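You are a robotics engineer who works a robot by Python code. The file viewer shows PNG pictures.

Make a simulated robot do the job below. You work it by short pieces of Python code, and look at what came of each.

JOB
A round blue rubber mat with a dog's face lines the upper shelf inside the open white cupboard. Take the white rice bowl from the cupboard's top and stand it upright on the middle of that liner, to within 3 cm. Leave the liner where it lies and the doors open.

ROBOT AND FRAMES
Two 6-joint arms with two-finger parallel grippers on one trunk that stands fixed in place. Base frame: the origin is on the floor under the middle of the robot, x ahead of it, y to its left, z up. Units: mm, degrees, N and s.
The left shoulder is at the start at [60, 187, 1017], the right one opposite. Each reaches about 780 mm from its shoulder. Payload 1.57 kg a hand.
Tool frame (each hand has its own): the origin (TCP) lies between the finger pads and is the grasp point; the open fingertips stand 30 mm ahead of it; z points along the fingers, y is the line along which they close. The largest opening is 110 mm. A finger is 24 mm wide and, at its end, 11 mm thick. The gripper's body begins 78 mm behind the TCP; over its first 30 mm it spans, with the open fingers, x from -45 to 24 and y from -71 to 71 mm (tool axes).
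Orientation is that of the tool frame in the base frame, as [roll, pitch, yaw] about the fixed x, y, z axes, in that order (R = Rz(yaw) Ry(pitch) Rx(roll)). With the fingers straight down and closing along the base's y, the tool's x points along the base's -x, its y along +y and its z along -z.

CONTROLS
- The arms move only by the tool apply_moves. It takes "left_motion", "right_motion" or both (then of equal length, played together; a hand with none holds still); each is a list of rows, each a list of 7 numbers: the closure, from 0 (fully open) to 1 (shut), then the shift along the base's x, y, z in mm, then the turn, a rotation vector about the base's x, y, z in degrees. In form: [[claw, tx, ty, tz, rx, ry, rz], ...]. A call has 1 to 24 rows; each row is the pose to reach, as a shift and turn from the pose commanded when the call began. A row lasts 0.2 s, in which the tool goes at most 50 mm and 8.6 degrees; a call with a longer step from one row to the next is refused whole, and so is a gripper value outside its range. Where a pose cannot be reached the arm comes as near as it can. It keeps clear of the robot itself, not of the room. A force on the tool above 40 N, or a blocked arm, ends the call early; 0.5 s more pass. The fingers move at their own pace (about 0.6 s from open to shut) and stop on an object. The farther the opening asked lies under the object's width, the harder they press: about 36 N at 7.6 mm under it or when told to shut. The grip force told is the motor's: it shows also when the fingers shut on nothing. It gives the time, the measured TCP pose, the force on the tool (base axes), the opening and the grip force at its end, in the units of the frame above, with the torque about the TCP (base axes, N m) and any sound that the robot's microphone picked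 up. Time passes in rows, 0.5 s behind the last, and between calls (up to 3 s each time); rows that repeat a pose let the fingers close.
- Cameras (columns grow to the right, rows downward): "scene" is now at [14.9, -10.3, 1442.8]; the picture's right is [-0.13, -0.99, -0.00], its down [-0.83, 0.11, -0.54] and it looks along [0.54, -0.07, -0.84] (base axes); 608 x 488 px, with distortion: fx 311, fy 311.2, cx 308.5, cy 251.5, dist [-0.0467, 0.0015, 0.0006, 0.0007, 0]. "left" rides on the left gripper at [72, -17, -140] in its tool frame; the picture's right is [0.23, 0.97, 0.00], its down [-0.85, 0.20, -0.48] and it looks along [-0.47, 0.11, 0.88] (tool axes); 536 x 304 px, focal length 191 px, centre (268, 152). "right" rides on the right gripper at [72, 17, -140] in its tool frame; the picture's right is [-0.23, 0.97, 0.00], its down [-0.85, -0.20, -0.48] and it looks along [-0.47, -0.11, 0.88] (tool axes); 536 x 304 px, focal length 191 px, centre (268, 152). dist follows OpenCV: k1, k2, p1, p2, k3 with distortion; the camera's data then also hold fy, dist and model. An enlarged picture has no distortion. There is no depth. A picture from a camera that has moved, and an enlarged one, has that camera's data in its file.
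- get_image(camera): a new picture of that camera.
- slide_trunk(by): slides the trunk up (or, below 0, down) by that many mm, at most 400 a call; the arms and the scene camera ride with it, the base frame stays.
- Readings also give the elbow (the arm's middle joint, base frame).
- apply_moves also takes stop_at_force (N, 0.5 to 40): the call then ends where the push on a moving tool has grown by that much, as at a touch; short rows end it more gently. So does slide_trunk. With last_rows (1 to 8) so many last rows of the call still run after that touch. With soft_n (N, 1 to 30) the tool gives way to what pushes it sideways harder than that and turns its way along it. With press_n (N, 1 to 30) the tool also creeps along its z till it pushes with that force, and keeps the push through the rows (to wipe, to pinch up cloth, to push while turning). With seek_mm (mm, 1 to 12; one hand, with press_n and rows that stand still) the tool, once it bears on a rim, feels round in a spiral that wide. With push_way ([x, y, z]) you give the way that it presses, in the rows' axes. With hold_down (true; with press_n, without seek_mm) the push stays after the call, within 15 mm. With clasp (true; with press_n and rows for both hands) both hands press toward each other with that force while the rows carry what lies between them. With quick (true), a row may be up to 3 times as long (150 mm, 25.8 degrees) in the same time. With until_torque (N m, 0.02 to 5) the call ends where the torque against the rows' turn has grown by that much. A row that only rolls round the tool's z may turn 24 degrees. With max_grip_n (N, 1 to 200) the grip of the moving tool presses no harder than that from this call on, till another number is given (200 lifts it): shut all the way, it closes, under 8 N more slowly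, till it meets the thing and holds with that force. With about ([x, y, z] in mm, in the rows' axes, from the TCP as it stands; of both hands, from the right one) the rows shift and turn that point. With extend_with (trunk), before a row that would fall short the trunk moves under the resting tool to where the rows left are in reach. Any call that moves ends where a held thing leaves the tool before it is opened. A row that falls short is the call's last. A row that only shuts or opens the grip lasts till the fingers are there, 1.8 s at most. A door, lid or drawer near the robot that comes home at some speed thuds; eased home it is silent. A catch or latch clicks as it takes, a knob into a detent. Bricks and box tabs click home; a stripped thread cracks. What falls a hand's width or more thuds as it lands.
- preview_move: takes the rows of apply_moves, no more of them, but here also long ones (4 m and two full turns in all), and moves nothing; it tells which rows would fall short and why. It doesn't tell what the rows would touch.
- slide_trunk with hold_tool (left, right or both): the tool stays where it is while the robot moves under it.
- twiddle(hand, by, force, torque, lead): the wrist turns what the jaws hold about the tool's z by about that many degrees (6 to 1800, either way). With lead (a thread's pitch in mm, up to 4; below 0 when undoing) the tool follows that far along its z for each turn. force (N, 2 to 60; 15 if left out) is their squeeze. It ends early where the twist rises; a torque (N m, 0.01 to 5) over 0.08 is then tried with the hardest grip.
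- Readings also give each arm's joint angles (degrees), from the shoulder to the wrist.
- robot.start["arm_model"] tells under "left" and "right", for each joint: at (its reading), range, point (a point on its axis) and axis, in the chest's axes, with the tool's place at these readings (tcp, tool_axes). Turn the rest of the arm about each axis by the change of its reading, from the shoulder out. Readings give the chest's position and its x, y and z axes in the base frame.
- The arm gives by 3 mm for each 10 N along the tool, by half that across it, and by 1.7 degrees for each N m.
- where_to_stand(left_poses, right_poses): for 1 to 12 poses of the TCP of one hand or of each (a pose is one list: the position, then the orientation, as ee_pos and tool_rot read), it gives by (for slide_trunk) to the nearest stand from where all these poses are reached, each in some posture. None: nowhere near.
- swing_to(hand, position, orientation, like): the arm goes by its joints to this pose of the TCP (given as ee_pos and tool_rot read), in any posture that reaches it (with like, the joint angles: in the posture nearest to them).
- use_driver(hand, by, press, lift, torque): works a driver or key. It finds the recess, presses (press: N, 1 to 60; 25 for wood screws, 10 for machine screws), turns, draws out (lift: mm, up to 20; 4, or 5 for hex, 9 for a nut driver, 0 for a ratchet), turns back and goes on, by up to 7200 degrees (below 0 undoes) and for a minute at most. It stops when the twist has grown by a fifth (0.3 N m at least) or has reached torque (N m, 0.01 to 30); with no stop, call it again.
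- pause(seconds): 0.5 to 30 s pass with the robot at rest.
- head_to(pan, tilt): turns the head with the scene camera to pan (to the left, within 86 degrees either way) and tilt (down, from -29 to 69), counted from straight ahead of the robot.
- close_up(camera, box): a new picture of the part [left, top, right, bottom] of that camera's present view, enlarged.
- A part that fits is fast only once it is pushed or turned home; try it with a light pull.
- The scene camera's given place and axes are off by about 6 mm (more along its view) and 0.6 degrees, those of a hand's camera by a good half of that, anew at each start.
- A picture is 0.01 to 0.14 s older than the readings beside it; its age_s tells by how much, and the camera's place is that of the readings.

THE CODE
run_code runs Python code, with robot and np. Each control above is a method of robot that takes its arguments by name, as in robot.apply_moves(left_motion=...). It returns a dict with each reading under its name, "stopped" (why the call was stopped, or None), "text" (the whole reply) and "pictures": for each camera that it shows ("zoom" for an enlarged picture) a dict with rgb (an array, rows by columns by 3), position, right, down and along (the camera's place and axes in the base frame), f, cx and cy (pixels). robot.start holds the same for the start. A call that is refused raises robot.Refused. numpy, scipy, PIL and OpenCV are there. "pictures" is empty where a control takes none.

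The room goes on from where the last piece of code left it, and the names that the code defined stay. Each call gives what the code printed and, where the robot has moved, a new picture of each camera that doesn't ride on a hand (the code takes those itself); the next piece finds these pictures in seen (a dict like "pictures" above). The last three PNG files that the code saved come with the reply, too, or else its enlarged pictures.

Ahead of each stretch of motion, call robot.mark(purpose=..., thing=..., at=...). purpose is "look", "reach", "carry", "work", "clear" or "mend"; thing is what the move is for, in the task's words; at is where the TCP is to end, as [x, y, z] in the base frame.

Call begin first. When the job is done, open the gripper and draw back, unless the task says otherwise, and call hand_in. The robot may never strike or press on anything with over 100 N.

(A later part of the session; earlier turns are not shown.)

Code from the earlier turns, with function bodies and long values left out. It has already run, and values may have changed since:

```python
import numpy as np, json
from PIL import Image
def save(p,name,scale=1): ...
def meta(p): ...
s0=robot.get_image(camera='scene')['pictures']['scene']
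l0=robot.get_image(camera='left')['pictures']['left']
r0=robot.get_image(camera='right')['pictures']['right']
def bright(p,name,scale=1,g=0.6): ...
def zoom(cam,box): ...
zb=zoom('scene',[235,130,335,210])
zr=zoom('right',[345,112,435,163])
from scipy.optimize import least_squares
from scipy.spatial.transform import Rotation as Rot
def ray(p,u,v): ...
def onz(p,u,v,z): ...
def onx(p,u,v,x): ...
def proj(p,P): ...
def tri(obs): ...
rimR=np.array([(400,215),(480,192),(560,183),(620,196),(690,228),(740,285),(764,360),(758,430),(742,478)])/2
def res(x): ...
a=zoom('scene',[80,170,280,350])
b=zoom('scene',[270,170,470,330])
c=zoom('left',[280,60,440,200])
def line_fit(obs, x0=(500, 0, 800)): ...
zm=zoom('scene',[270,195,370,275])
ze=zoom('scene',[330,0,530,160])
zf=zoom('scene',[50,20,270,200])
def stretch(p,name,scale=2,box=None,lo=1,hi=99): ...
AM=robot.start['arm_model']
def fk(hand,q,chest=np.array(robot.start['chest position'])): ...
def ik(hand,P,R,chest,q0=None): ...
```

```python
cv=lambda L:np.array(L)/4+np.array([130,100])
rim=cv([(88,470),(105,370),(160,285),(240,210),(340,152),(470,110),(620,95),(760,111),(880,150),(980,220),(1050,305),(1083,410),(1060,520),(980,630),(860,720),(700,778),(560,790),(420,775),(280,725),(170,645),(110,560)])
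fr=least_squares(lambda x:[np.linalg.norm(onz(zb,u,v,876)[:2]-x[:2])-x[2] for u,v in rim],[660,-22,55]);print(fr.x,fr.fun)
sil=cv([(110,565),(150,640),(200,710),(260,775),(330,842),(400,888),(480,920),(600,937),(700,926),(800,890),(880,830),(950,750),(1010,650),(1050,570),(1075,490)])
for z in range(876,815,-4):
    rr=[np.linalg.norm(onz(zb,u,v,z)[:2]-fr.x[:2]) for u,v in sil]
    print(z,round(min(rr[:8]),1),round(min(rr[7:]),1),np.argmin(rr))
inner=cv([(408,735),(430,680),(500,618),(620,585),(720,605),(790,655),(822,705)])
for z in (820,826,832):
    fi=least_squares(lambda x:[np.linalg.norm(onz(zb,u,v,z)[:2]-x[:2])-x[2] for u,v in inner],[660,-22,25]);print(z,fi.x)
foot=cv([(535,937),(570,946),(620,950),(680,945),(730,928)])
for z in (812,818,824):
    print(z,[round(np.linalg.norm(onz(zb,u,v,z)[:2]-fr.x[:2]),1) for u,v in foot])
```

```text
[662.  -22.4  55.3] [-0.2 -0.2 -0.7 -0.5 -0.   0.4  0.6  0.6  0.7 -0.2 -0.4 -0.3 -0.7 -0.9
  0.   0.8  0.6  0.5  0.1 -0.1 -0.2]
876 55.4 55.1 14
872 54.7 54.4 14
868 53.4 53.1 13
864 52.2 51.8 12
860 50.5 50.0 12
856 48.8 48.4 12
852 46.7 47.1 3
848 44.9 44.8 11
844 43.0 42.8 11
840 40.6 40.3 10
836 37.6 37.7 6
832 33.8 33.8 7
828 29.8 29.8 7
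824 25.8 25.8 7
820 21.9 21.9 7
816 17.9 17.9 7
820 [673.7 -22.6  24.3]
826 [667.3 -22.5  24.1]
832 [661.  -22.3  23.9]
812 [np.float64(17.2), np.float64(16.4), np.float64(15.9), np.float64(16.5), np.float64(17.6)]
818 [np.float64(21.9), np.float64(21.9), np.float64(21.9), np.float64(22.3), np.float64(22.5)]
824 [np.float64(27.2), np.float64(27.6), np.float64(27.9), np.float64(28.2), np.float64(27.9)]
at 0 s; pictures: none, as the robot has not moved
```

```python
Z=np.array([0,0,1.])
def frame(psi,a_=53,sl=17):
    psi,a_,sl=np.radians([psi,a_,sl])
    t=np.array([np.cos(psi),np.sin(psi),0]); r=np.array([-np.sin(psi),np.cos(psi),0])
    n=r*np.cos(sl)-Z*np.sin(sl); m=-Z*np.cos(sl)-r*np.sin(sl)
    z=np.cos(a_)*m+np.sin(a_)*t; R=np.stack([np.cross(n,z),n,z],1)
    return R,t,r,n,m
def grasp(C,psi,m0=3,t0=-8):
    R,t,r,n,m=frame(psi)
    return np.array(C)+55.8*r+t0*t+m0*m-5.5*n,R
Cb=np.array([661,-22.3,877.5])
Pg,Rg=grasp(Cb,20); _,t,r,n,m=frame(20)
app=Rg[:,2]+m; app/=np.linalg.norm(app)
Ppre=Pg-65*app
eul=lambda R:Rot.from_matrix(R).as_euler('xyz',degrees=True)
mat=lambda e:Rot.from_euler('xyz',e,degrees=True).as_matrix()
print(Pg,Ppre,eul(Rg),np.round(Rg,2).tolist())
ch0=np.array(robot.start['chest position'])
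def boxd(P,lo,hi): return np.linalg.norm(np.maximum(0,np.maximum(np.array(lo)-P,P-np.array(hi))),axis=-1)
def body(q,chest,op=40):
    pts,T=fk('right',q,chest); P=pts[-1]; S=[]
    for y in (-1,1):
        for z in (25,0,-30,-60,-85): S.append((P+T@[0,y*(op/2+7),z],13))
    for x in (-45,-10,24):
        for y in (-62,-30,0,30,62):
            for z in (-78,-125): S.append((P+T@[x,y,z],2))
    S.append((P+T@[75,17,-145],25))
    for z in (-150,-180,-210,-243): S.append((P+T@[0,0,z],42))
    ax=(pts[5]-pts[4]); ax/=np.linalg.norm(ax)
    for s in range(0,260,30): S.append((pts[5]-ax*s,42))
    for s in np.linspace(0,1,7): S.append((pts[1]*(1-s)+pts[3]*s,48))
    return np.array([s[0] for s in S]),np.array([s[1] for s in S]),pts
def obst(dz=0):
    return {'mw':([565,-600,818],[900,-105,1125]),'top':([500,-600,799],[975,490,819]),'shelf':([508,-600,470],[975,490,495]),
    'bottle':([605,-248,490],[675,-180,715]),'jar':([635,95,490],[745,205,720]),
    'Lbody':([290,70,1207+dz],[426,212,1420+dz]),'Lfing':([369,70,1099+dz],[393,212,1207+dz]),'chest':([-150,-260,500+dz],[175,260,917+dz])}
def check(poses,chest,q0=None,ops=None,skip=('chest',)):
    q=q0; dz=chest[2]-ch0[2]
    for i,(P,R) in enumerate(poses):
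        q,e=ik('right',P,R,chest,q); C,rad,pts=body(q,chest,40 if ops is None else ops[i])
        d={k:int((boxd(C,*v)-rad).min()) for k,v in obst(dz).items() if k not in skip}
        d['chest']=int((boxd(C[:-7],*obst(dz)['chest'])-rad[:-7]).min())
        print(i,P,'q',q[[0,1,3,4,5,6]].round(),'e%.0f'%e,'W',pts[5].round(),{k:v for k,v in d.items() if v<90})
    return q
def bez(pts,s):
    pts=[np.array(p,float) for p in pts]
    while len(pts)>1: pts=[p*(1-s)+q*s for p,q in zip(pts,pts[1:])]
    return pts[0]
def slerp(R0,R1,s): return Rot.from_rotvec(Rot.from_matrix(R1@R0.T).as_rotvec()*s).as_matrix()@R0
def ease(N): 
    u=np.arange(1,N+1)/N; return 0.35*u+0.65*(3*u*u-2*u**3)
def rows(poses,claws,P0,R0):
    return [[float(c),*map(float,P-P0),*map(float,Rot.from_matrix(R@R0.T).as_rotvec(degrees=True))] for (P,R),c in zip(poses,claws)]
P0=np.array(robot.start['right_ee_pos']);R0=mat(robot.start['right_tool_rot'])
ss=ease(14)
poses1=[(bez([P0,[480,-130,1050],[520,0,975],Ppre],s),slerp(R0,Rg,s)) for s in ss]
cl1=[0.62*min(1,s*1.3) for s in ss]
q=check(poses1+[(Pg,Rg)],ch0,ops=[110*(1-c) for c in cl1]+[42])
rw1=rows(poses1,cl1,P0,R0)
print(robot.preview_move(right_motion=rw1)['text'])
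print('retract')
Rc=frame(12)[0]
q=check([(np.array([x,y,z]),Rc) for x,y,z in ((600,10,910),(500,-5,910),(440,-15,910),(400,-20,900))],ch0,q)
for dz in (-330,-400):
    print(dz)
    q=check([(np.array([x,y,z]),Rc) for x,y,z in ((400,-20,575),(500,-20,575),(600,-25,575),(700,-40,575),(765,-62,570),(765,-62,550))],ch0+[0,0,dz],q)
```

```text
[636.5  21.6 876.2] [603.4  27.7 931.9] [-153.1   49.8 -138.8] [[-0.49, -0.33, 0.81], [-0.43, 0.9, 0.11], [-0.76, -0.29, -0.58]]
0 [ 482.8 -224.1 1098.7] q [  5.  34.  39.  -0. 105.  -6.] e0 W [ 475. -223. 1342.] {'mw': 64}
1 [ 483.1 -207.4 1089.9] q [ 3. 28. 52. -0. 96. -5.] e0 W [ 463. -205. 1332.] {'mw': 60}
2 [ 484.5 -185.9 1078.4] q [-1. 23. 63. -1. 86. -3.] e0 W [ 449. -183. 1319.] {'mw': 55}
3 [ 487.7 -160.5 1064.4] q [-5. 19. 73. -2. 76. -1.] e0 W [ 435. -157. 1302.] {'mw': 50}
4 [ 492.9 -132.5 1048.6] q [-9. 16. 82. -4. 65.  2.] e0 W [ 421. -129. 1281.] {'mw': 44}
5 [ 500.6 -103.3 1031.5] q [-14.  15.  89.  -7.  55.   6.] e0 W [ 408. -101. 1256.] {'mw': 34}
6 [ 510.8  -74.7 1013.9] q [-18.  16.  94. -12.  44.  12.] e0 W [ 398.  -75. 1229.] {'mw': 21}
7 [523.3 -48.1 996.6] q [-22.  18.  98. -20.  35.  20.] e0 W [ 392.  -51. 1201.] {'mw': 17, 'Lbody': 79, 'Lfing': 72}
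8 [537.6 -24.8 980.4] q [-25.  21. 100. -31.  27.  31.] e0 W [ 389.  -32. 1172.] {'mw': 37, 'Lbody': 65, 'Lfing': 59}
9 [553.   -5.9 965.9] q [-27.  24. 102. -48.  21.  47.] e0 W [ 389.  -17. 1145.] {'mw': 53, 'Lbody': 64, 'Lfing': 45}
10 [568.4   8.5 953.5] q [-28.  28. 102. -70.  18.  67.] e0 W [ 392.   -7. 1120.] {'mw': 59, 'Lbody': 68, 'Lfing': 35}
11 [582.9  18.4 943.7] q [-29.  31. 101. -91.  17.  87.] e0 W [ 397.   -2. 1099.] {'mw': 60, 'top': 88, 'Lbody': 71, 'Lfing': 29}
12 [595.   24.5 936.4] q [ -29.   34.  100. -107.   18.  101.] e0 W [ 402.    1. 1083.] {'mw': 58, 'top': 81, 'Lbody': 75, 'Lfing': 29}
13 [603.4  27.7 931.9] q [ -29.   36.  100. -116.   19.  109.] e0 W [ 406.    1. 1072.] {'mw': 58, 'top': 77, 'Lbody': 77, 'Lfing': 32}
14 [636.5  21.6 876.2] q [ -26.   48.   92. -131.   20.  122.] e0 W [ 440.   -5. 1016.] {'mw': 49, 'top': 21, 'Lfing': 57}
every row is in reach
retract
0 [600  10 910] q [ -30.   39.  100. -111.   26.  111.] e0 W [ 401.   11. 1050.] {'mw': 55, 'top': 55, 'Lbody': 74, 'Lfing': 31}
1 [500  -5 910] q [ -37.   27.  126. -122.   36.  130.] e0 W [ 301.   -4. 1050.] {'mw': 71, 'top': 55, 'Lbody': 80, 'Lfing': 66}
2 [440 -15 910] q [ -44.   21.  139. -121.   42.  137.] e0 W [ 241.  -14. 1050.] {'top': 69, 'chest': 78}
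3 [400 -20 900] q [ -50.   19.  146. -120.   47.  144.] e0 W [ 201.  -19. 1040.] {'chest': 37}
-330
0 [400 -20 575] q [ -50.   18.  146. -119.   46.  142.] e0 W [201. -19. 715.] {'chest': 38}
1 [500 -20 575] q [ -35.   27.  128. -127.   36.  135.] e0 W [301. -19. 715.] {'shelf': 44, 'Lfing': 79}
2 [600 -25 575] q [ -26.   37.  105. -123.   25.  121.] e0 W [401. -24. 715.] {'top': 83, 'shelf': 44, 'jar': 83, 'Lfing': 63}
3 [700 -40 575] q [-19.  52.  75. -90.  15.  81.] e0 W [501. -39. 715.] {'top': 23, 'shelf': 44, 'bottle': 71, 'jar': 58}
4 [765 -62 570] q [-14.  67.  44. -39.  19.  25.] e0 W [566. -61. 710.] {'mw': 64, 'top': 16, 'shelf': 39, 'bottle': 50, 'jar': 80}
5 [765 -62 550] q [-14.  69.  45. -44.  17.  30.] e0 W [566. -61. 690.] {'mw': 78, 'top': 31, 'shelf': 19, 'bottle': 50, 'jar': 80}
-400
0 [400 -20 575] q [-50.   3. 142. -98.  40. 115.] e0 W [201. -19. 715.] {'Lfing': 66, 'chest': 75}
1 [500 -20 575] q [ -35.   15.  125. -106.   29.  109.] e0 W [301. -19. 715.] {'shelf': 44, 'Lbody': 79, 'Lfing': 40}
2 [600 -25 575] q [-26.  29. 102. -96.  21.  91.] e0 W [401. -24. 715.] {'top': 83, 'shelf': 44, 'jar': 83, 'Lbody': 83, 'Lfing': 51}
3 [700 -40 575] q [-19.  45.  71. -57.  19.  45.] e0 W [501. -39. 715.] {'top': 32, 'shelf': 44, 'bottle': 71, 'jar': 58}
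4 [765 -62 570] q [-14.  63.  37. -25.  29.  10.] e0 W [566. -61. 710.] {'mw': 70, 'top': 34, 'shelf': 39, 'bottle': 50, 'jar': 80}
5 [765 -62 550] q [-14.  63.  40. -29.  25.  14.] e0 W [566. -61. 690.] {'mw': 87, 'top': 47, 'shelf': 19, 'bottle': 50, 'jar': 80}
at 0 s; pictures: scene
```

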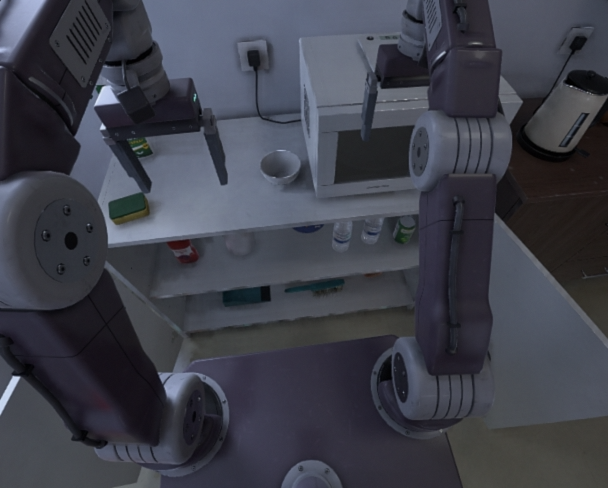

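```python
ss=ease(15)
poses1=[(bez([P0,[455,-135,1045],[492,-5,965],Ppre],s),slerp(R0,Rg,s)) for s in ss]
cl1=[0.62*min(1,s*1.5) for s in ss]
q=check(poses1,ch0,ops=[110*(1-c) for c in cl1])
rw1=rows(poses1,cl1,P0,R0)
pv=robot.preview_move(right_motion=rw1)['text'];print(pv)
assert 'every row' in pv
robot.mark(purpose='reach',thing='white rice bowl',at=Pg.tolist())
o=robot.apply_moves(right_motion=rw1);print(o['text'])
Pc,Rcmd=Ppre.copy(),Rg.copy()
r1=robot.get_image(camera='right')['pictures']['right'];bright(r1,'r1.png',2)
s1=zoom('scene',[215,115,365,235]);bright(s1,'s1.png',2)
```

```text
0 [ 480.4 -225.4 1098.7] q [  5.  33.  41.  -0. 105.  -6.] e0 W [ 473. -224. 1342.] {'mw': 65}
1 [ 477.5 -211.  1090.1] q [ 3. 27. 54. -0. 95. -5.] e0 W [ 460. -209. 1332.] {'mw': 63}
2 [ 475.1 -192.3 1078.9] q [ 0. 21. 65. -1. 86. -4.] e0 W [ 443. -189. 1320.] {'mw': 62}
3 [ 474.  -170.1 1065.4] q [-3. 17. 76. -2. 76. -2.] e0 W [ 426. -166. 1304.] {'mw': 61}
4 [ 475.1 -145.1 1050.1] q [-7. 14. 85. -3. 66.  1.] e0 W [ 409. -141. 1284.] {'mw': 60}
5 [ 479.  -118.5 1033.7] q [-12.  12.  92.  -6.  56.   5.] e0 W [ 395. -116. 1261.] {'mw': 57}
6 [ 486.1  -91.6 1016.7] q [-17.  12.  98. -10.  46.  10.] e0 W [ 383.  -90. 1237.] {'mw': 47}
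7 [ 496.5  -65.6 1000. ] q [-21.  13. 103. -17.  37.  17.] e0 W [ 375.  -67. 1210.] {'mw': 35, 'Lfing': 79}
8 [510.  -41.8 984.3] q [-24.  16. 105. -27.  29.  27.] e0 W [ 371.  -46. 1184.] {'mw': 35, 'Lbody': 76, 'Lfing': 64}
9 [526.  -21.1 970.1] q [-27.  19. 106. -41.  23.  41.] e0 W [ 372.  -29. 1158.] {'mw': 47, 'Lbody': 68, 'Lfing': 56}
10 [543.6  -4.1 957.9] q [-28.  23. 106. -60.  19.  59.] e0 W [ 376.  -17. 1134.] {'mw': 59, 'Lbody': 69, 'Lfing': 42}
11 [561.6   9.  948. ] q [-29.  27. 105. -80.  17.  77.] e0 W [ 383.   -8. 1112.] {'mw': 63, 'Lbody': 71, 'Lfing': 35}
12 [578.6  18.3 940.5] q [-29.  31. 103. -97.  18.  93.] e0 W [ 392.   -2. 1095.] {'mw': 62, 'top': 85, 'Lbody': 73, 'Lfing': 30}
13 [593.1  24.3 935.1] q [ -29.   34.  101. -109.   18.  103.] e0 W [ 400.    0. 1081.] {'mw': 59, 'top': 80, 'Lbody': 75, 'Lfing': 30}
14 [603.4  27.7 931.9] q [ -29.   36.  100. -116.   19.  109.] e0 W [ 406.    1. 1072.] {'mw': 58, 'top': 77, 'Lbody': 77, 'Lfing': 32}
every row is in reach
t: 4.1
left_ee_pos: [382.1, 143.1, 1127.5]
left_tool_rot: [-179.9, 0.0, -180.0]
left_ft_force: [-0.1, 0.3, 0.2]
left_wrist_torque: [0.0, 0.01, 0.02]
left_grip_width: 110.0
left_finger_force: 0.1
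left_joint angles: [-8.0, 10.0, 0.0, 69.3, 0.0, 100.7, 8.0]
left_elbow: [139.4, 176.5, 1292.4]
right_ee_pos: [603.2, 28.9, 931.9]
right_tool_rot: [-153.3, 49.8, -139.0]
right_ft_force: [0.1, 0.1, -0.7]
right_wrist_torque: [-0.02, -0.03, 0.0]
right_grip_width: 41.8
right_finger_force: 0.1
right_joint angles: [-28.6, 35.7, 0.0, 99.8, -115.4, 19.0, 108.3]
right_elbow: [231.0, -95.4, 1229.6]
right joints allow a turn about the tool's z of: [60.0, -280.0]
trunk travel left (down, up): [-545.0, 445.0]
chest position: [1.5, 1.2, 1016.9]
chest axes: [[1.0, 0.0, -0.0012], [0.0, 1.0, -0.0005], [0.0012, 0.0005, 1.0]]
head pan, tilt: [-7.8, 57.1]
at 4 s; pictures: scene, r1.png, s1.png
```

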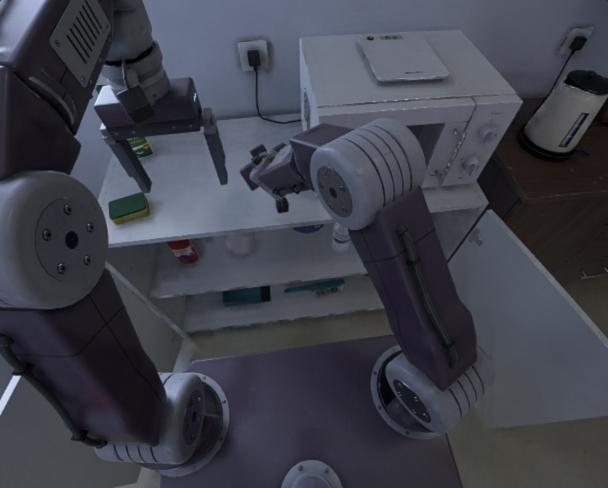

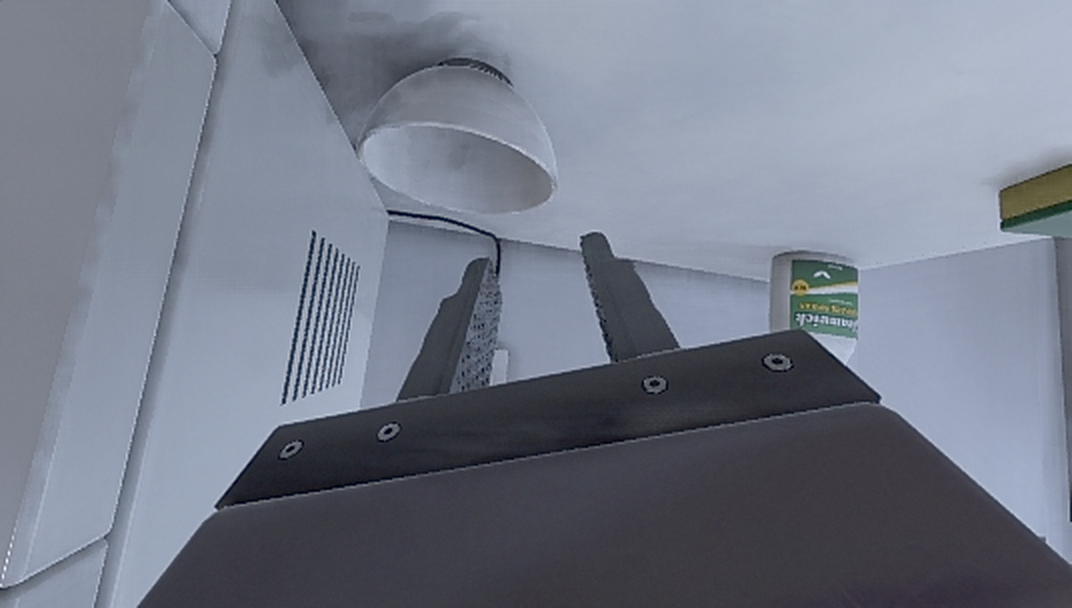

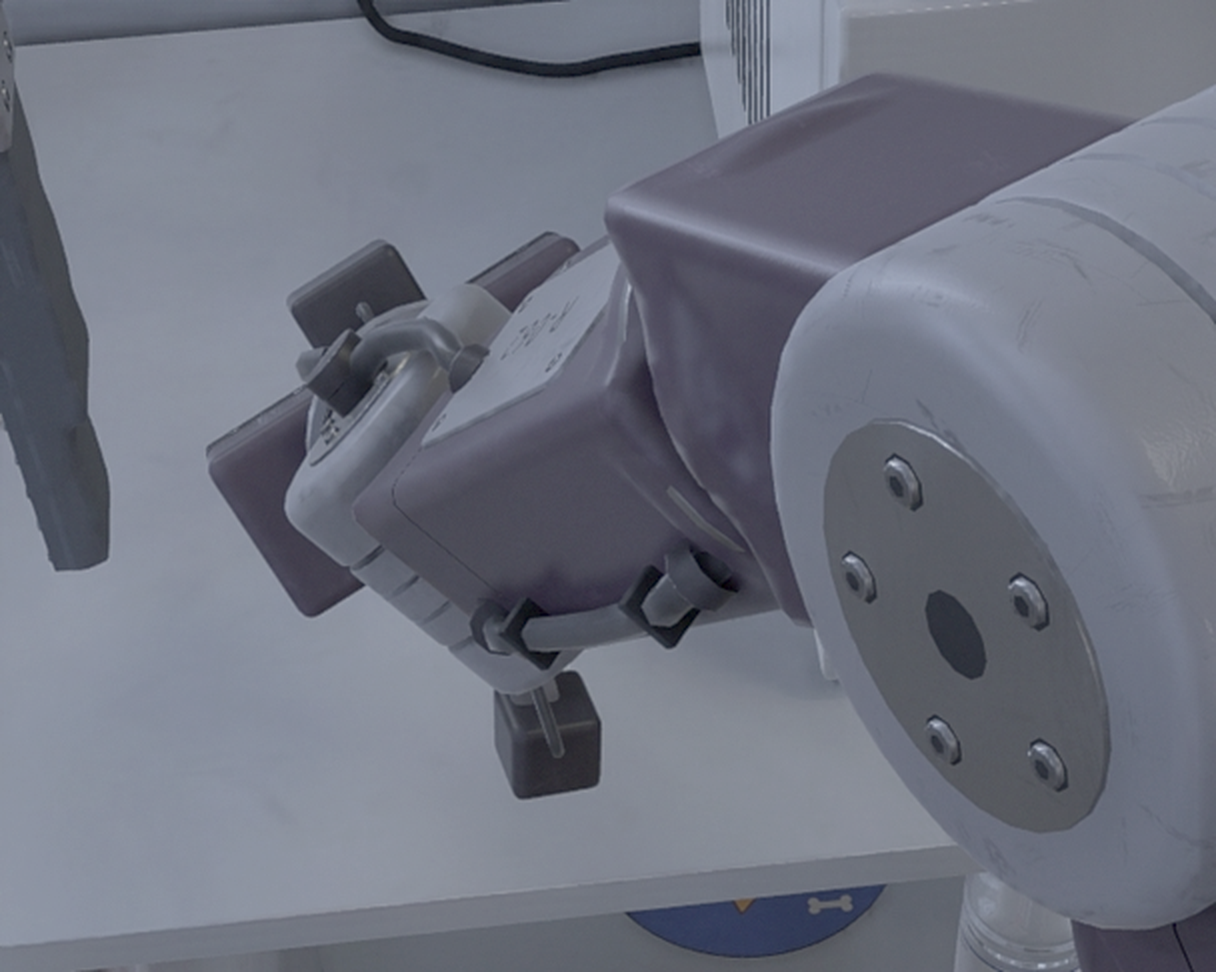

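```python
from PIL import ImageDraw
zr1=zoom('right',[140,20,350,139])
def circ(C,r,N=72): 
    th=np.linspace(0,2*np.pi,N); return np.array(C)+r*np.stack([np.cos(th),np.sin(th),0*th],1)
def over(p,name,sets,scale=2,g=0.7):
    im=Image.fromarray(((np.asarray(p['rgb'])/255.)**g*255).astype('uint8')); im=im.resize((im.width*scale,im.height*scale),Image.LANCZOS); d=ImageDraw.Draw(im)
    for S in sets:
        for u,v in proj(p,S)*scale: d.ellipse([u-1,v-1,u+1,v+1],fill='red')
    im.save(name)
Pm=np.array(o['right_ee_pos']);Rm=mat(o['right_tool_rot'])
tips=np.array([Pm+Rm@[x,y,z] for x in (-12,12) for y in (-21,21) for z in (30,0,-30)])
over(zr1,'zr1.png',[circ([661.5,-22.3,876],55.4),circ([661.5,-22.3,818],22),tips])
stretch(zr1,'zr1b.png',2)
```

```text
at 4 s; pictures: zr1.png, zr1b.png
```

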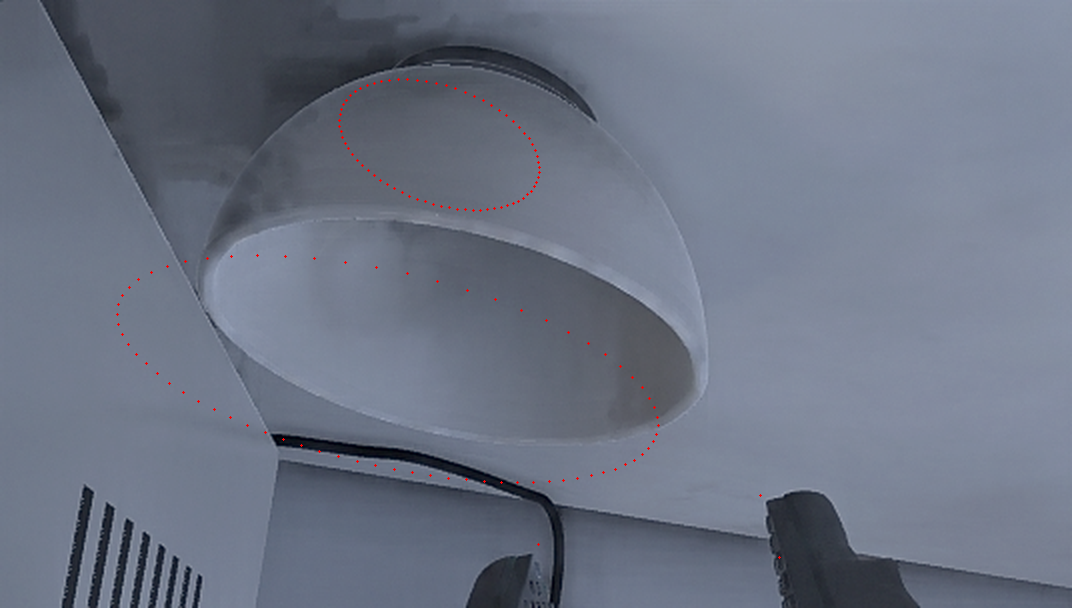

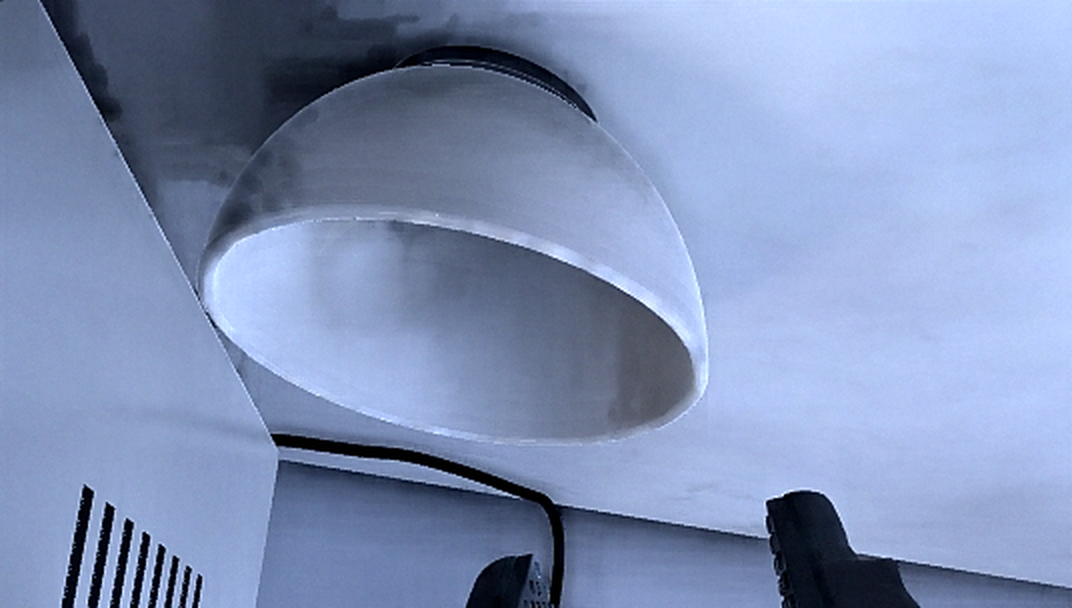

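```python
rim1=np.array([(199,290),(206,258),(240,226),(300,209),(370,205),(440,213),(520,232),(600,266),(660,305),(700,350),(709,380),(690,410),(640,436),(560,445),(480,440),(400,425),(320,398),(250,358),(215,325)])/2
def adj(p,e):
    B=np.stack([p['right'],p['down'],p['along']],1); q=dict(p)
    q['position']=np.array(p['position'])+B@e[:3]; B2=B@Rot.from_rotvec(e[3:],degrees=True).as_matrix()
    q['right'],q['down'],q['along']=B2.T; return q
def cdist(p,pts,C,r):
    U=proj(p,circ(C,r,361)); out=[]
    for x in pts:
        i=min(np.argmin(np.linalg.norm(U-x,axis=1)),359); tt=U[i+1]-U[i]; tt/=np.linalg.norm(tt); d=x-U[i]
        out.append(tt[0]*d[1]-tt[1]*d[0])
    return np.array(out)
for R_ in (55.4,57):
    f=least_squares(lambda x:cdist(zr1,rim1,x,R_),[665,-10,870],diff_step=1e-4);print('alone',R_,f.x,np.abs(f.fun).max())
def res(x):
    es,er=x[4:10],x[10:16]
    return np.r_[cdist(adj(zb,es),rim,x[:3],x[3])/1.0,cdist(adj(zr,er),rimR,x[:3],x[3])/1.5,cdist(adj(zr1,er),rim1,x[:3],x[3])/1.0,es/[3.5,3.5,6,.35,.35,.35],er/[2,2,3.5,.2,.2,.2]]
f=least_squares(res,np.r_[668,-10,870,56,np.zeros(12)]);print(np.round(f.x,2).tolist(),f.fun)
print(meta(zr1), Pm+Rm@[72,17,-140])
```

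```text
alone 55.4 [666.4 -11.4 862. ] 2.2511703917821992
alone 57 [672.6 -11.6 859.3] 2.251006642654807
[671.54, -12.16, 859.35, 56.25, -2.44, -0.08, -1.42, -0.5, -0.49, -0.02, -0.86, 0.18, 1.54, 0.25, -0.04, 0.19] [ 0.1  0.2 -0.7 -0.4  0.1  0.4  0.6  0.5  0.7 -0.5 -0.4  0.3 -0.6 -1.1
  0.3  1.2  0.7  0.3 -0.3 -0.5 -0.2 -0.3 -0.2  1.  -0.1 -0.  -0.6 -0.1
  0.1  0.5 -0.3 -1.8 -0.2  0.4  1.1  0.9  0.9 -0.3 -1.  -0.6  0.9 -0.5
 -0.2 -0.7 -0.4  0.5  1.2  1.2  0.9 -0.7 -0.  -0.2 -1.4 -1.4 -0.1 -0.4
  0.1  0.4  1.2 -0.2  1. ]
{'position': array([449.5,  -3.3, 954.8]), 'right': array([-0.2,  1. , -0.1]), 'down': array([0.1, 0.1, 1. ]), 'along': array([ 1. ,  0.2, -0.1]), 'f': 488.2, 'cx': 326.7, 'cy': 337.0, 'age_s': 0.024} [449.2  -1.5 952.7]
at 4 s; pictures: none, as the robot has not moved
```

```python
X=f.x.copy(); es,er=X[4:10],X[10:16]
foot1=np.array([(404,60),(430,49),(465,46),(510,55),(550,75),(583,101)])/2
ff=least_squares(lambda x:cdist(adj(zr1,er),foot1,[X[0],X[1],x[0]],x[1]),[800,24]);print('foot',ff.x,ff.fun)
Cb=np.array([671.3,-12,861.0])
Pg,Rg=grasp(Cb,20); Pg=Pg+0.7*frame(20)[2]
print(Pg)
# clearance of the fingers to the wall along the way in
prof=lambda z:np.interp(z,np.array([832,840,848,856,864,872,877.5])-16.5,np.array([33.8,40.5,44.9,48.6,52,54.5,55.6])*1.015)
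def fclear(P,R,op):
    out=[]
    for sgn in (-1,1):
        G=np.array([P+R@[x,sgn*(op/2+y),z] for x in (-12,0,12) for y in (0,11) for z in range(-60,31,3)]); G=G[G[:,2]<Cb[2]+2]
        if len(G)==0: out.append(None); continue
        d=np.linalg.norm(G[:,:2]-Cb[:2],axis=1)-prof(G[:,2]); out.append(round(float((d if sgn>0 else -d-4).min()),1))
    return out
ss=ease(6); poses=[(bez([Pc,Pg-35*app,Pg],s),Rg) for s in ss]
for P,R in poses: print(P,fclear(P,R,42))
assert all((v is None or v>4) for P,R in poses for v in fclear(P,R,42))
robot.mark(purpose='reach',thing='white rice bowl',at=Pg.tolist())
o=robot.apply_moves(right_motion=rows(poses,[0.62]*6,Pc,Rcmd));print(o['text'])
Pc=Pg.copy()
r2=robot.get_image(camera='right')['pictures']['right'];bright(r2,'r2.png',2)
zr2=zoom('right',[150,60,360,179]);over(adj(zr2,er),'zr2.png',[circ(X[:3],X[3])])
```

```text
foot [803.6  26.6] [ 0.2  0.6  0.7  0.1 -1.  -0.9]
[646.6  32.6 859.7]
[608.7  29.3 923. ] [None, None]
[617.3  31.4 908.8] [None, None]
[626.9  33.  892.7] [None, 13.9]
[635.8  33.5 877.8] [22.9, 14.9]
[642.7  33.2 866.3] [19.3, 15.6]
[646.6  32.6 859.7] [15.6, 15.8]
t: 5.7
left_ee_pos: [382.1, 143.1, 1127.6]
left_tool_rot: [-179.9, 0.0, -180.0]
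left_ft_force: [-0.6, -0.7, 0.1]
left_wrist_torque: [0.02, -0.01, 0.0]
left_grip_width: 110.0
left_finger_force: 0.1
left_joint angles: [-8.0, 9.9, 0.0, 69.4, 0.0, 100.6, 8.0]
left_elbow: [142.3, 176.9, 1292.2]
right_ee_pos: [647.0, 31.4, 859.3]
right_tool_rot: [-153.2, 49.7, -139.1]
right_ft_force: [1.0, -0.4, -0.1]
right_wrist_torque: [0.02, 0.01, 0.02]
right_grip_width: 41.8
right_finger_force: 0.0
right_joint angles: [-26.3, 51.4, 0.0, 88.1, -128.9, 19.8, 120.8]
right_elbow: [282.0, -79.4, 1169.9]
right joints allow a turn about the tool's z of: [50.0, -290.0]
trunk travel left (down, up): [-545.0, 445.0]
chest position: [1.7, 1.2, 1016.9]
chest axes: [[1.0, 0.0, -0.0015], [0.0, 1.0, -0.0005], [0.0015, 0.0005, 1.0]]
head pan, tilt: [-7.8, 57.1]
at 6 s; pictures: scene, r2.png, zr2.png
```

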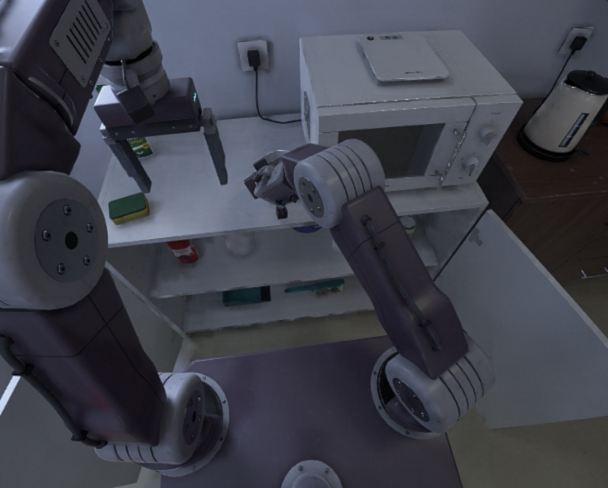

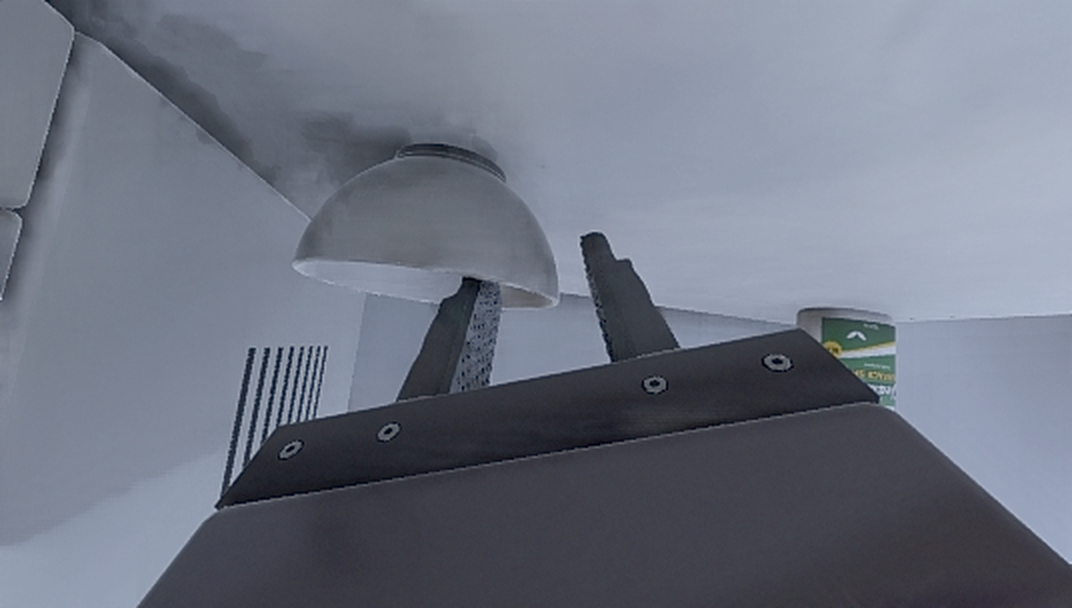

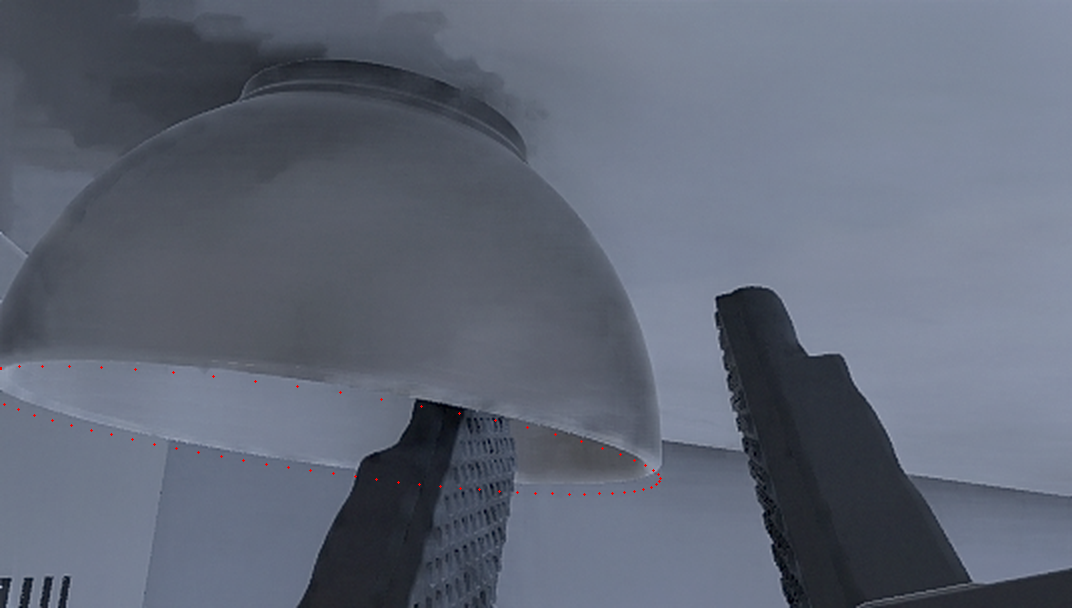

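```python
robot.mark(purpose='reach',thing='white rice bowl',at=(Pg+[0,0.5,-1]).tolist())
o=robot.apply_moves(right_motion=[[0.76,0,0.5,-1,0,0,0],[0.87,0,0.5,-1,0,0,0],[1,0,0.5,-1,0,0,0]]);print(o['text'])
Pc=Pg+[0,0.5,-1]; Pgrip=np.array(o['right_ee_pos']); Rgrip=mat(o['right_tool_rot'])
zr3=zoom('right',[130,60,340,179]);over(adj(zr3,er),'zr3.png',[circ(X[:3],X[3])])
```

```text
t: 7.4
left_ee_pos: [382.2, 143.1, 1127.5]
left_tool_rot: [-179.9, 0.0, -180.0]
left_ft_force: [0.5, -0.5, -0.2]
left_mean force: [0.03, 0.0, 0.24]
left_wrist_torque: [-0.01, 0.02, -0.01]
left_grip_width: 110.0
left_finger_force: 0.1
left_joint angles: [-8.0, 9.9, 0.0, 69.4, 0.0, 100.7, 8.0]
left_elbow: [142.3, 176.9, 1292.2]
right_ee_pos: [645.1, 32.7, 857.1]
right_tool_rot: [-153.7, 49.7, -139.2]
right_ft_force: [-0.1, -0.6, -0.4]
right_mean force: [0.05, 0.01, 0.11]
right_wrist_torque: [0.12, 0.09, -0.01]
right_grip_width: 9.4
right_finger_force: 35.2
right_joint angles: [-26.3, 51.5, 0.0, 88.2, -130.1, 19.8, 122.1]
right_elbow: [278.5, -79.7, 1170.7]
right joints allow a turn about the tool's z of: [50.0, -290.0]
trunk travel left (down, up): [-545.0, 445.0]
chest position: [1.9, 1.2, 1016.9]
chest axes: [[1.0, 0.0, -0.0017], [0.0, 1.0, -0.0005], [0.0017, 0.0005, 1.0]]
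head pan, tilt: [-7.8, 57.1]
at 7 s; pictures: scene, zr3.png
```

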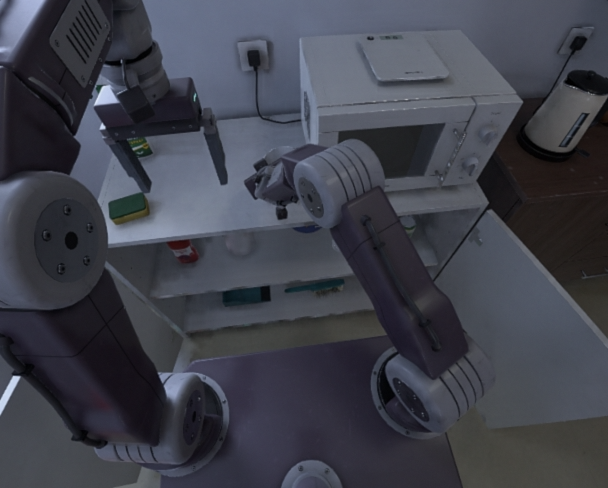

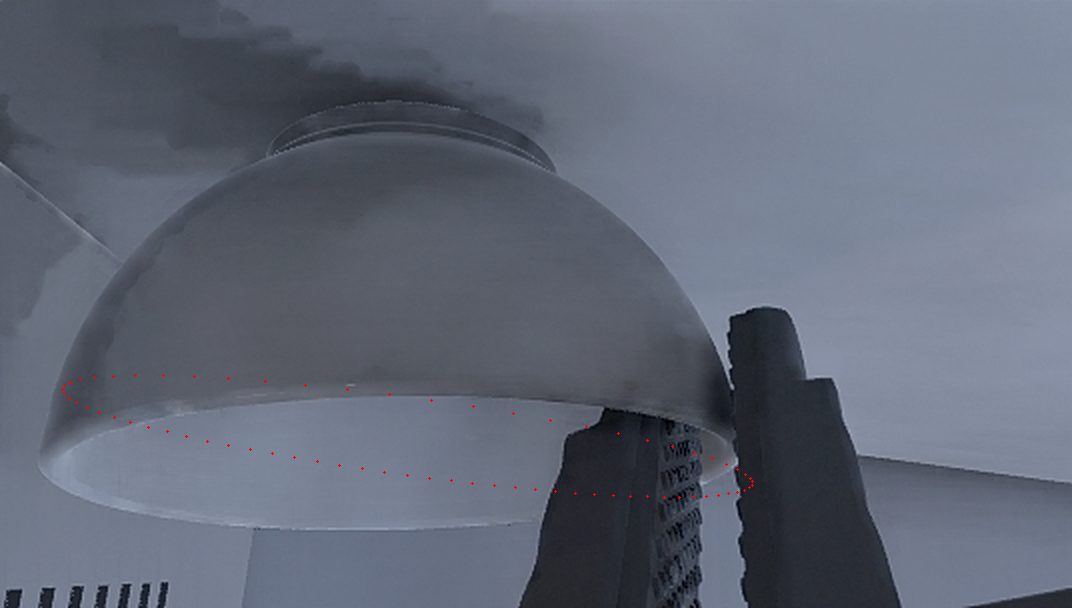

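```python
def tcirc(C,rx,ry,r,h=0,N=361):
    return (circ([0,0,-h],r,N))@Rot.from_rotvec([rx,ry,0],degrees=True).as_matrix().T+np.array(C)
def pdist(p,pts,S):
    U=proj(p,S); out=[]
    for x in pts:
        i=min(np.argmin(np.linalg.norm(U-x,axis=1)),len(U)-2); tt=U[i+1]-U[i]; tt/=np.linalg.norm(tt); d=x-U[i]
        out.append(tt[0]*d[1]-tt[1]*d[0])
    return np.array(out)
def fitbowl(p,rimp,footp,x0):
    p=adj(p,er)
    f=least_squares(lambda x:np.r_[pdist(p,rimp,tcirc(x[:3],x[3],x[4],54.3)),pdist(p,footp,tcirc(x[:3],x[3],x[4],x[5],x[6]))],np.r_[x0,0,0,26,57])
    return f.x,f.fun
rim2=np.array([(8,373),(40,363),(100,360),(200,365),(300,377),(400,394),(520,420),(600,443),(648,468),(600,480),(520,482),(350,466),(250,451),(150,431),(60,404)])/2
foot2=np.array([(246,82),(270,66),(330,58),(400,68),(460,89),(505,118),(523,142)])/2
print('before',*fitbowl(zr2,rim2,foot2,Cb))
rim3=np.array([(50,465),(90,438),(170,415),(280,400),(400,395),(500,398),(600,408),(700,430),(730,455),(710,477),(530,519),(400,527),(280,526),(170,514),(90,494)])/2
foot3=np.array([(272,140),(300,117),(350,103),(400,100),(460,108),(515,129),(550,156)])/2
xb,rr=fitbowl(zr3,rim3,foot3,Cb);print('held',xb,rr)
up_t=Rgrip.T@Rot.from_rotvec([xb[3],xb[4],0],degrees=True).apply(Z); c_t=Rgrip.T@(xb[:3]-Pgrip); foot_t=c_t-xb[6]*up_t
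print(np.round(up_t,3).tolist(),c_t,foot_t,Pgrip+Rgrip@foot_t)
def level(R):
    u=R@up_t; ax=np.cross(u,Z); return Rot.from_rotvec(ax/np.linalg.norm(ax)*np.arcsin(np.linalg.norm(ax))).as_matrix()@R
Rl=level(Rg); print(eul(Rl),np.round(Rl,2).tolist(), Rl@foot_t)
A=lambda p:adj(p,es)
print('top edge',onz(A(b),0,342/2,802),onz(A(b),895/2,246/2,802),onz(A(a),230/2,399/2,802),onz(adj(r0,er),280/2,257/2,802),onz(adj(r0,er),1060/2,66/2,802))
print('shelf edge',onx(A(b),0,683/2,520),onx(A(b),895/2,578/2,520))
print('mat',onz(A(b),230/2,385/2,470),'bottle',onz(A(b),375/2,455/2,470),'jar',onz(A(a),1022/2,395/2,470))
```

```text
before [676.9 -12.  856.7  -0.1   0.2  26.5  58.1] [-1.6 -0.2  0.6  1.1  0.7 -0.2 -1.1 -1.2  2.1 -0.5  0.4  0.3  0.3  0.
 -1.6  0.9  0.7  0.5  0.1 -0.2 -0.8 -1.5]
held [671.  -14.  864.6  -9.1  -5.8  25.9  57.6] [ 0.9 -1.2 -0.1  0.6  0.4 -0.1 -0.6  0.   0.  -0.9 -0.   0.2  0.6 -0.1
 -0.8 -0.4  0.  -0.1  0.1  0.1 -0.2  0.6]
[-0.766, -0.107, -0.634] [  1.3 -52.7  11.4] [ 45.4 -46.5  47.9] [676.9 -23.  808. ]
[-170.4   50.  -152.1] [[-0.57, -0.35, 0.75], [-0.3, 0.93, 0.21], [-0.77, -0.11, -0.63]] [ 26.1 -47.1 -60.2]
top edge [508.2  32.9 802. ] [ 507.6 -364.6  802. ] [508.9 446.7 802. ] [ 508.2 -565.8  802. ] [504.2 287.5 802. ]
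shelf edge [520.   70.4 461.6] [ 520.  -472.9  458.4]
mat [709.  -90.5 470. ] bottle [ 643.3 -173.6  470. ] jar [690.9 113.4 470. ]
at 7 s; pictures: none, as the robot has not moved
```

```python
def obst(dz=0):
    return {'mw':([570,-600,800],[900,-95,1110]),'top':([506,-600,780],[985,500,802]),'shelf':([515,-600,440],[985,500,465]),
    'bottle':([612,-240,460],[685,-172,690]),'jar':([645,112,460],[755,220,700]),
    'Lbody':([290,70,1207+dz],[470,212,1420+dz]),'Lfing':([369,70,1099+dz],[393,212,1207+dz]),'chest':([-150,-260,500+dz],[175,260,917+dz])}
Rz=lambda d:Rot.from_rotvec([0,0,d],degrees=True).as_matrix()
Rcar=Rz(0)@Rl
Pret=np.array([396,-8,945.])
ss=ease(14)
poses=[(bez([Pc,Pc+[0,0,75],[540,12,925],Pret],s),slerp(Rg,Rcar,min(1,s*2.5))) for s in ss]
q=check(poses,ch0,o['right_joint angles'],ops=[10]*14)
rw=rows(poses,[1]*14,Pc,Rcmd)
pv=robot.preview_move(right_motion=rw)['text'];print(pv)
print('later')
q=check([(np.array([x,y,z]),Rcar) for x,y,z in ((396,-8,545),(500,-8,545),(600,-15,545),(700,-35,545),(766,-49,540),(766,-49,522))],ch0+[0,0,-400],q,ops=[10]*6)
assert 'every row' in pv
robot.mark(purpose='carry',thing='white rice bowl',at=[766,-49,522])
o=robot.apply_moves(right_motion=rw);print(o['text'])
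Pc,Rcmd=Pret.copy(),Rcar.copy()
zr4=zoom('right',[130,60,340,179])
def bowlpose(o):
    P=np.array(o['right_ee_pos']);R=mat(o['right_tool_rot']); return P+R@c_t,R@up_t,P+R@foot_t
over(adj(zr4,er),'zr4.png',[circ(bowlpose(o)[0],54.3)])
r4=robot.get_image(camera='right')['pictures']['right'];bright(r4,'r4.png',2)
l4=robot.get_image(camera='left')['pictures']['left'];bright(l4,'l4.png',2)
```

```text
0 [646.2  33.  866.2] q [ -26.   51.   87. -127.   18.  119.] e0 W [ 450.    5. 1007.] {'mw': 48, 'top': 33, 'Lfing': 53}
1 [644.2  32.6 876.3] q [ -26.   49.   88. -124.   16.  117.] e0 W [ 451.    1. 1020.] {'mw': 46, 'top': 43, 'Lfing': 53}
2 [639.4  31.7 887.5] q [ -25.   47.   89. -123.   14.  116.] e0 W [ 448.   -3. 1033.] {'mw': 45, 'top': 54, 'Lfing': 53}
3 [630.6  30.  898.4] q [ -25.   44.   92. -123.   12.  118.] e0 W [ 443.  -10. 1047.] {'mw': 44, 'top': 65, 'Lfing': 56}
4 [617.1  27.5 908.2] q [ -25.   40.   95. -126.   11.  123.] e0 W [ 432.  -17. 1060.] {'mw': 41, 'top': 75, 'Lfing': 57}
5 [598.5  24.2 916.2] q [ -24.   36.  100. -134.   10.  132.] e0 W [ 417.  -26. 1070.] {'mw': 41, 'top': 84, 'Lfing': 61}
6 [575.3  20.  922.5] q [ -25.   32.  107. -140.   12.  138.] e0 W [ 394.  -30. 1076.] {'mw': 49, 'Lfing': 60}
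7 [548.2  15.4 927.3] q [ -26.   27.  114. -143.   14.  143.] e0 W [ 367.  -35. 1081.] {'mw': 57, 'Lfing': 63}
8 [518.6  10.5 931.2] q [ -28.   22.  122. -145.   17.  146.] e0 W [ 337.  -40. 1085.] {'mw': 75, 'Lfing': 66}
9 [488.2   5.6 934.4] q [ -30.   18.  129. -145.   20.  148.] e0 W [ 307.  -45. 1088.] {'Lfing': 58}
10 [458.7   1.1 937.5] q [ -32.   13.  135. -143.   22.  148.] e0 W [ 278.  -49. 1091.] {'Lfing': 57}
11 [432.3  -2.8 940.4] q [ -35.    9.  141. -140.   24.  147.] e0 W [ 251.  -53. 1094.] {'Lfing': 61}
12 [410.8  -5.9 943. ] q [ -38.    6.  145. -136.   25.  146.] e0 W [ 230.  -56. 1097.] {'Lfing': 72, 'chest': 73}
13 [396.  -8. 945.] q [ -40.    3.  147. -132.   26.  143.] e1 W [ 216.  -57. 1100.] {'Lfing': 81, 'chest': 64}
right hand would fall short: row 14 (row 14: joint 3 at its end (1 is at the shoulder); short by 4.0 mm and 0.0 degrees; the last pose is in reach with the trunk moved by -50.0 mm; with extend_with the robot looks for a place from which the rows are in reach)
later
0 [396  -8 545] q [ -40.    3.  147. -132.   26.  143.] e1 W [216. -57. 700.] {'Lfing': 81, 'chest': 64}
1 [500  -8 545] q [ -26.   17.  127. -148.   16.  148.] e0 W [319. -58. 699.] {'shelf': 49, 'Lfing': 57}
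2 [600 -15 545] q [ -19.   30.  103. -147.    5.  141.] e0 W [419. -65. 699.] {'top': 77, 'shelf': 49}
3 [700 -35 545] q [ -12.   47.   71. -164.  -11.  154.] e2 W [519. -88. 698.] {'mw': 72, 'top': 24, 'shelf': 49, 'bottle': 42}
4 [766 -49 540] q [  -8.   66.   36. -164.  -28.  154.] e9 W [ 581. -110.  688.] {'mw': 65, 'top': 32, 'shelf': 44, 'bottle': 24}
5 [766 -49 522] q [  -9.   67.   37. -164.  -26.  153.] e7 W [ 582. -108.  672.] {'mw': 80, 'top': 45, 'shelf': 26, 'bottle': 25}
Traceback (most recent call last):
  File "code15", line 15, in <module>
    assert 'every row' in pv
           ^^^^^^^^^^^^^^^^^
AssertionError
at 7 s; pictures: scene
```

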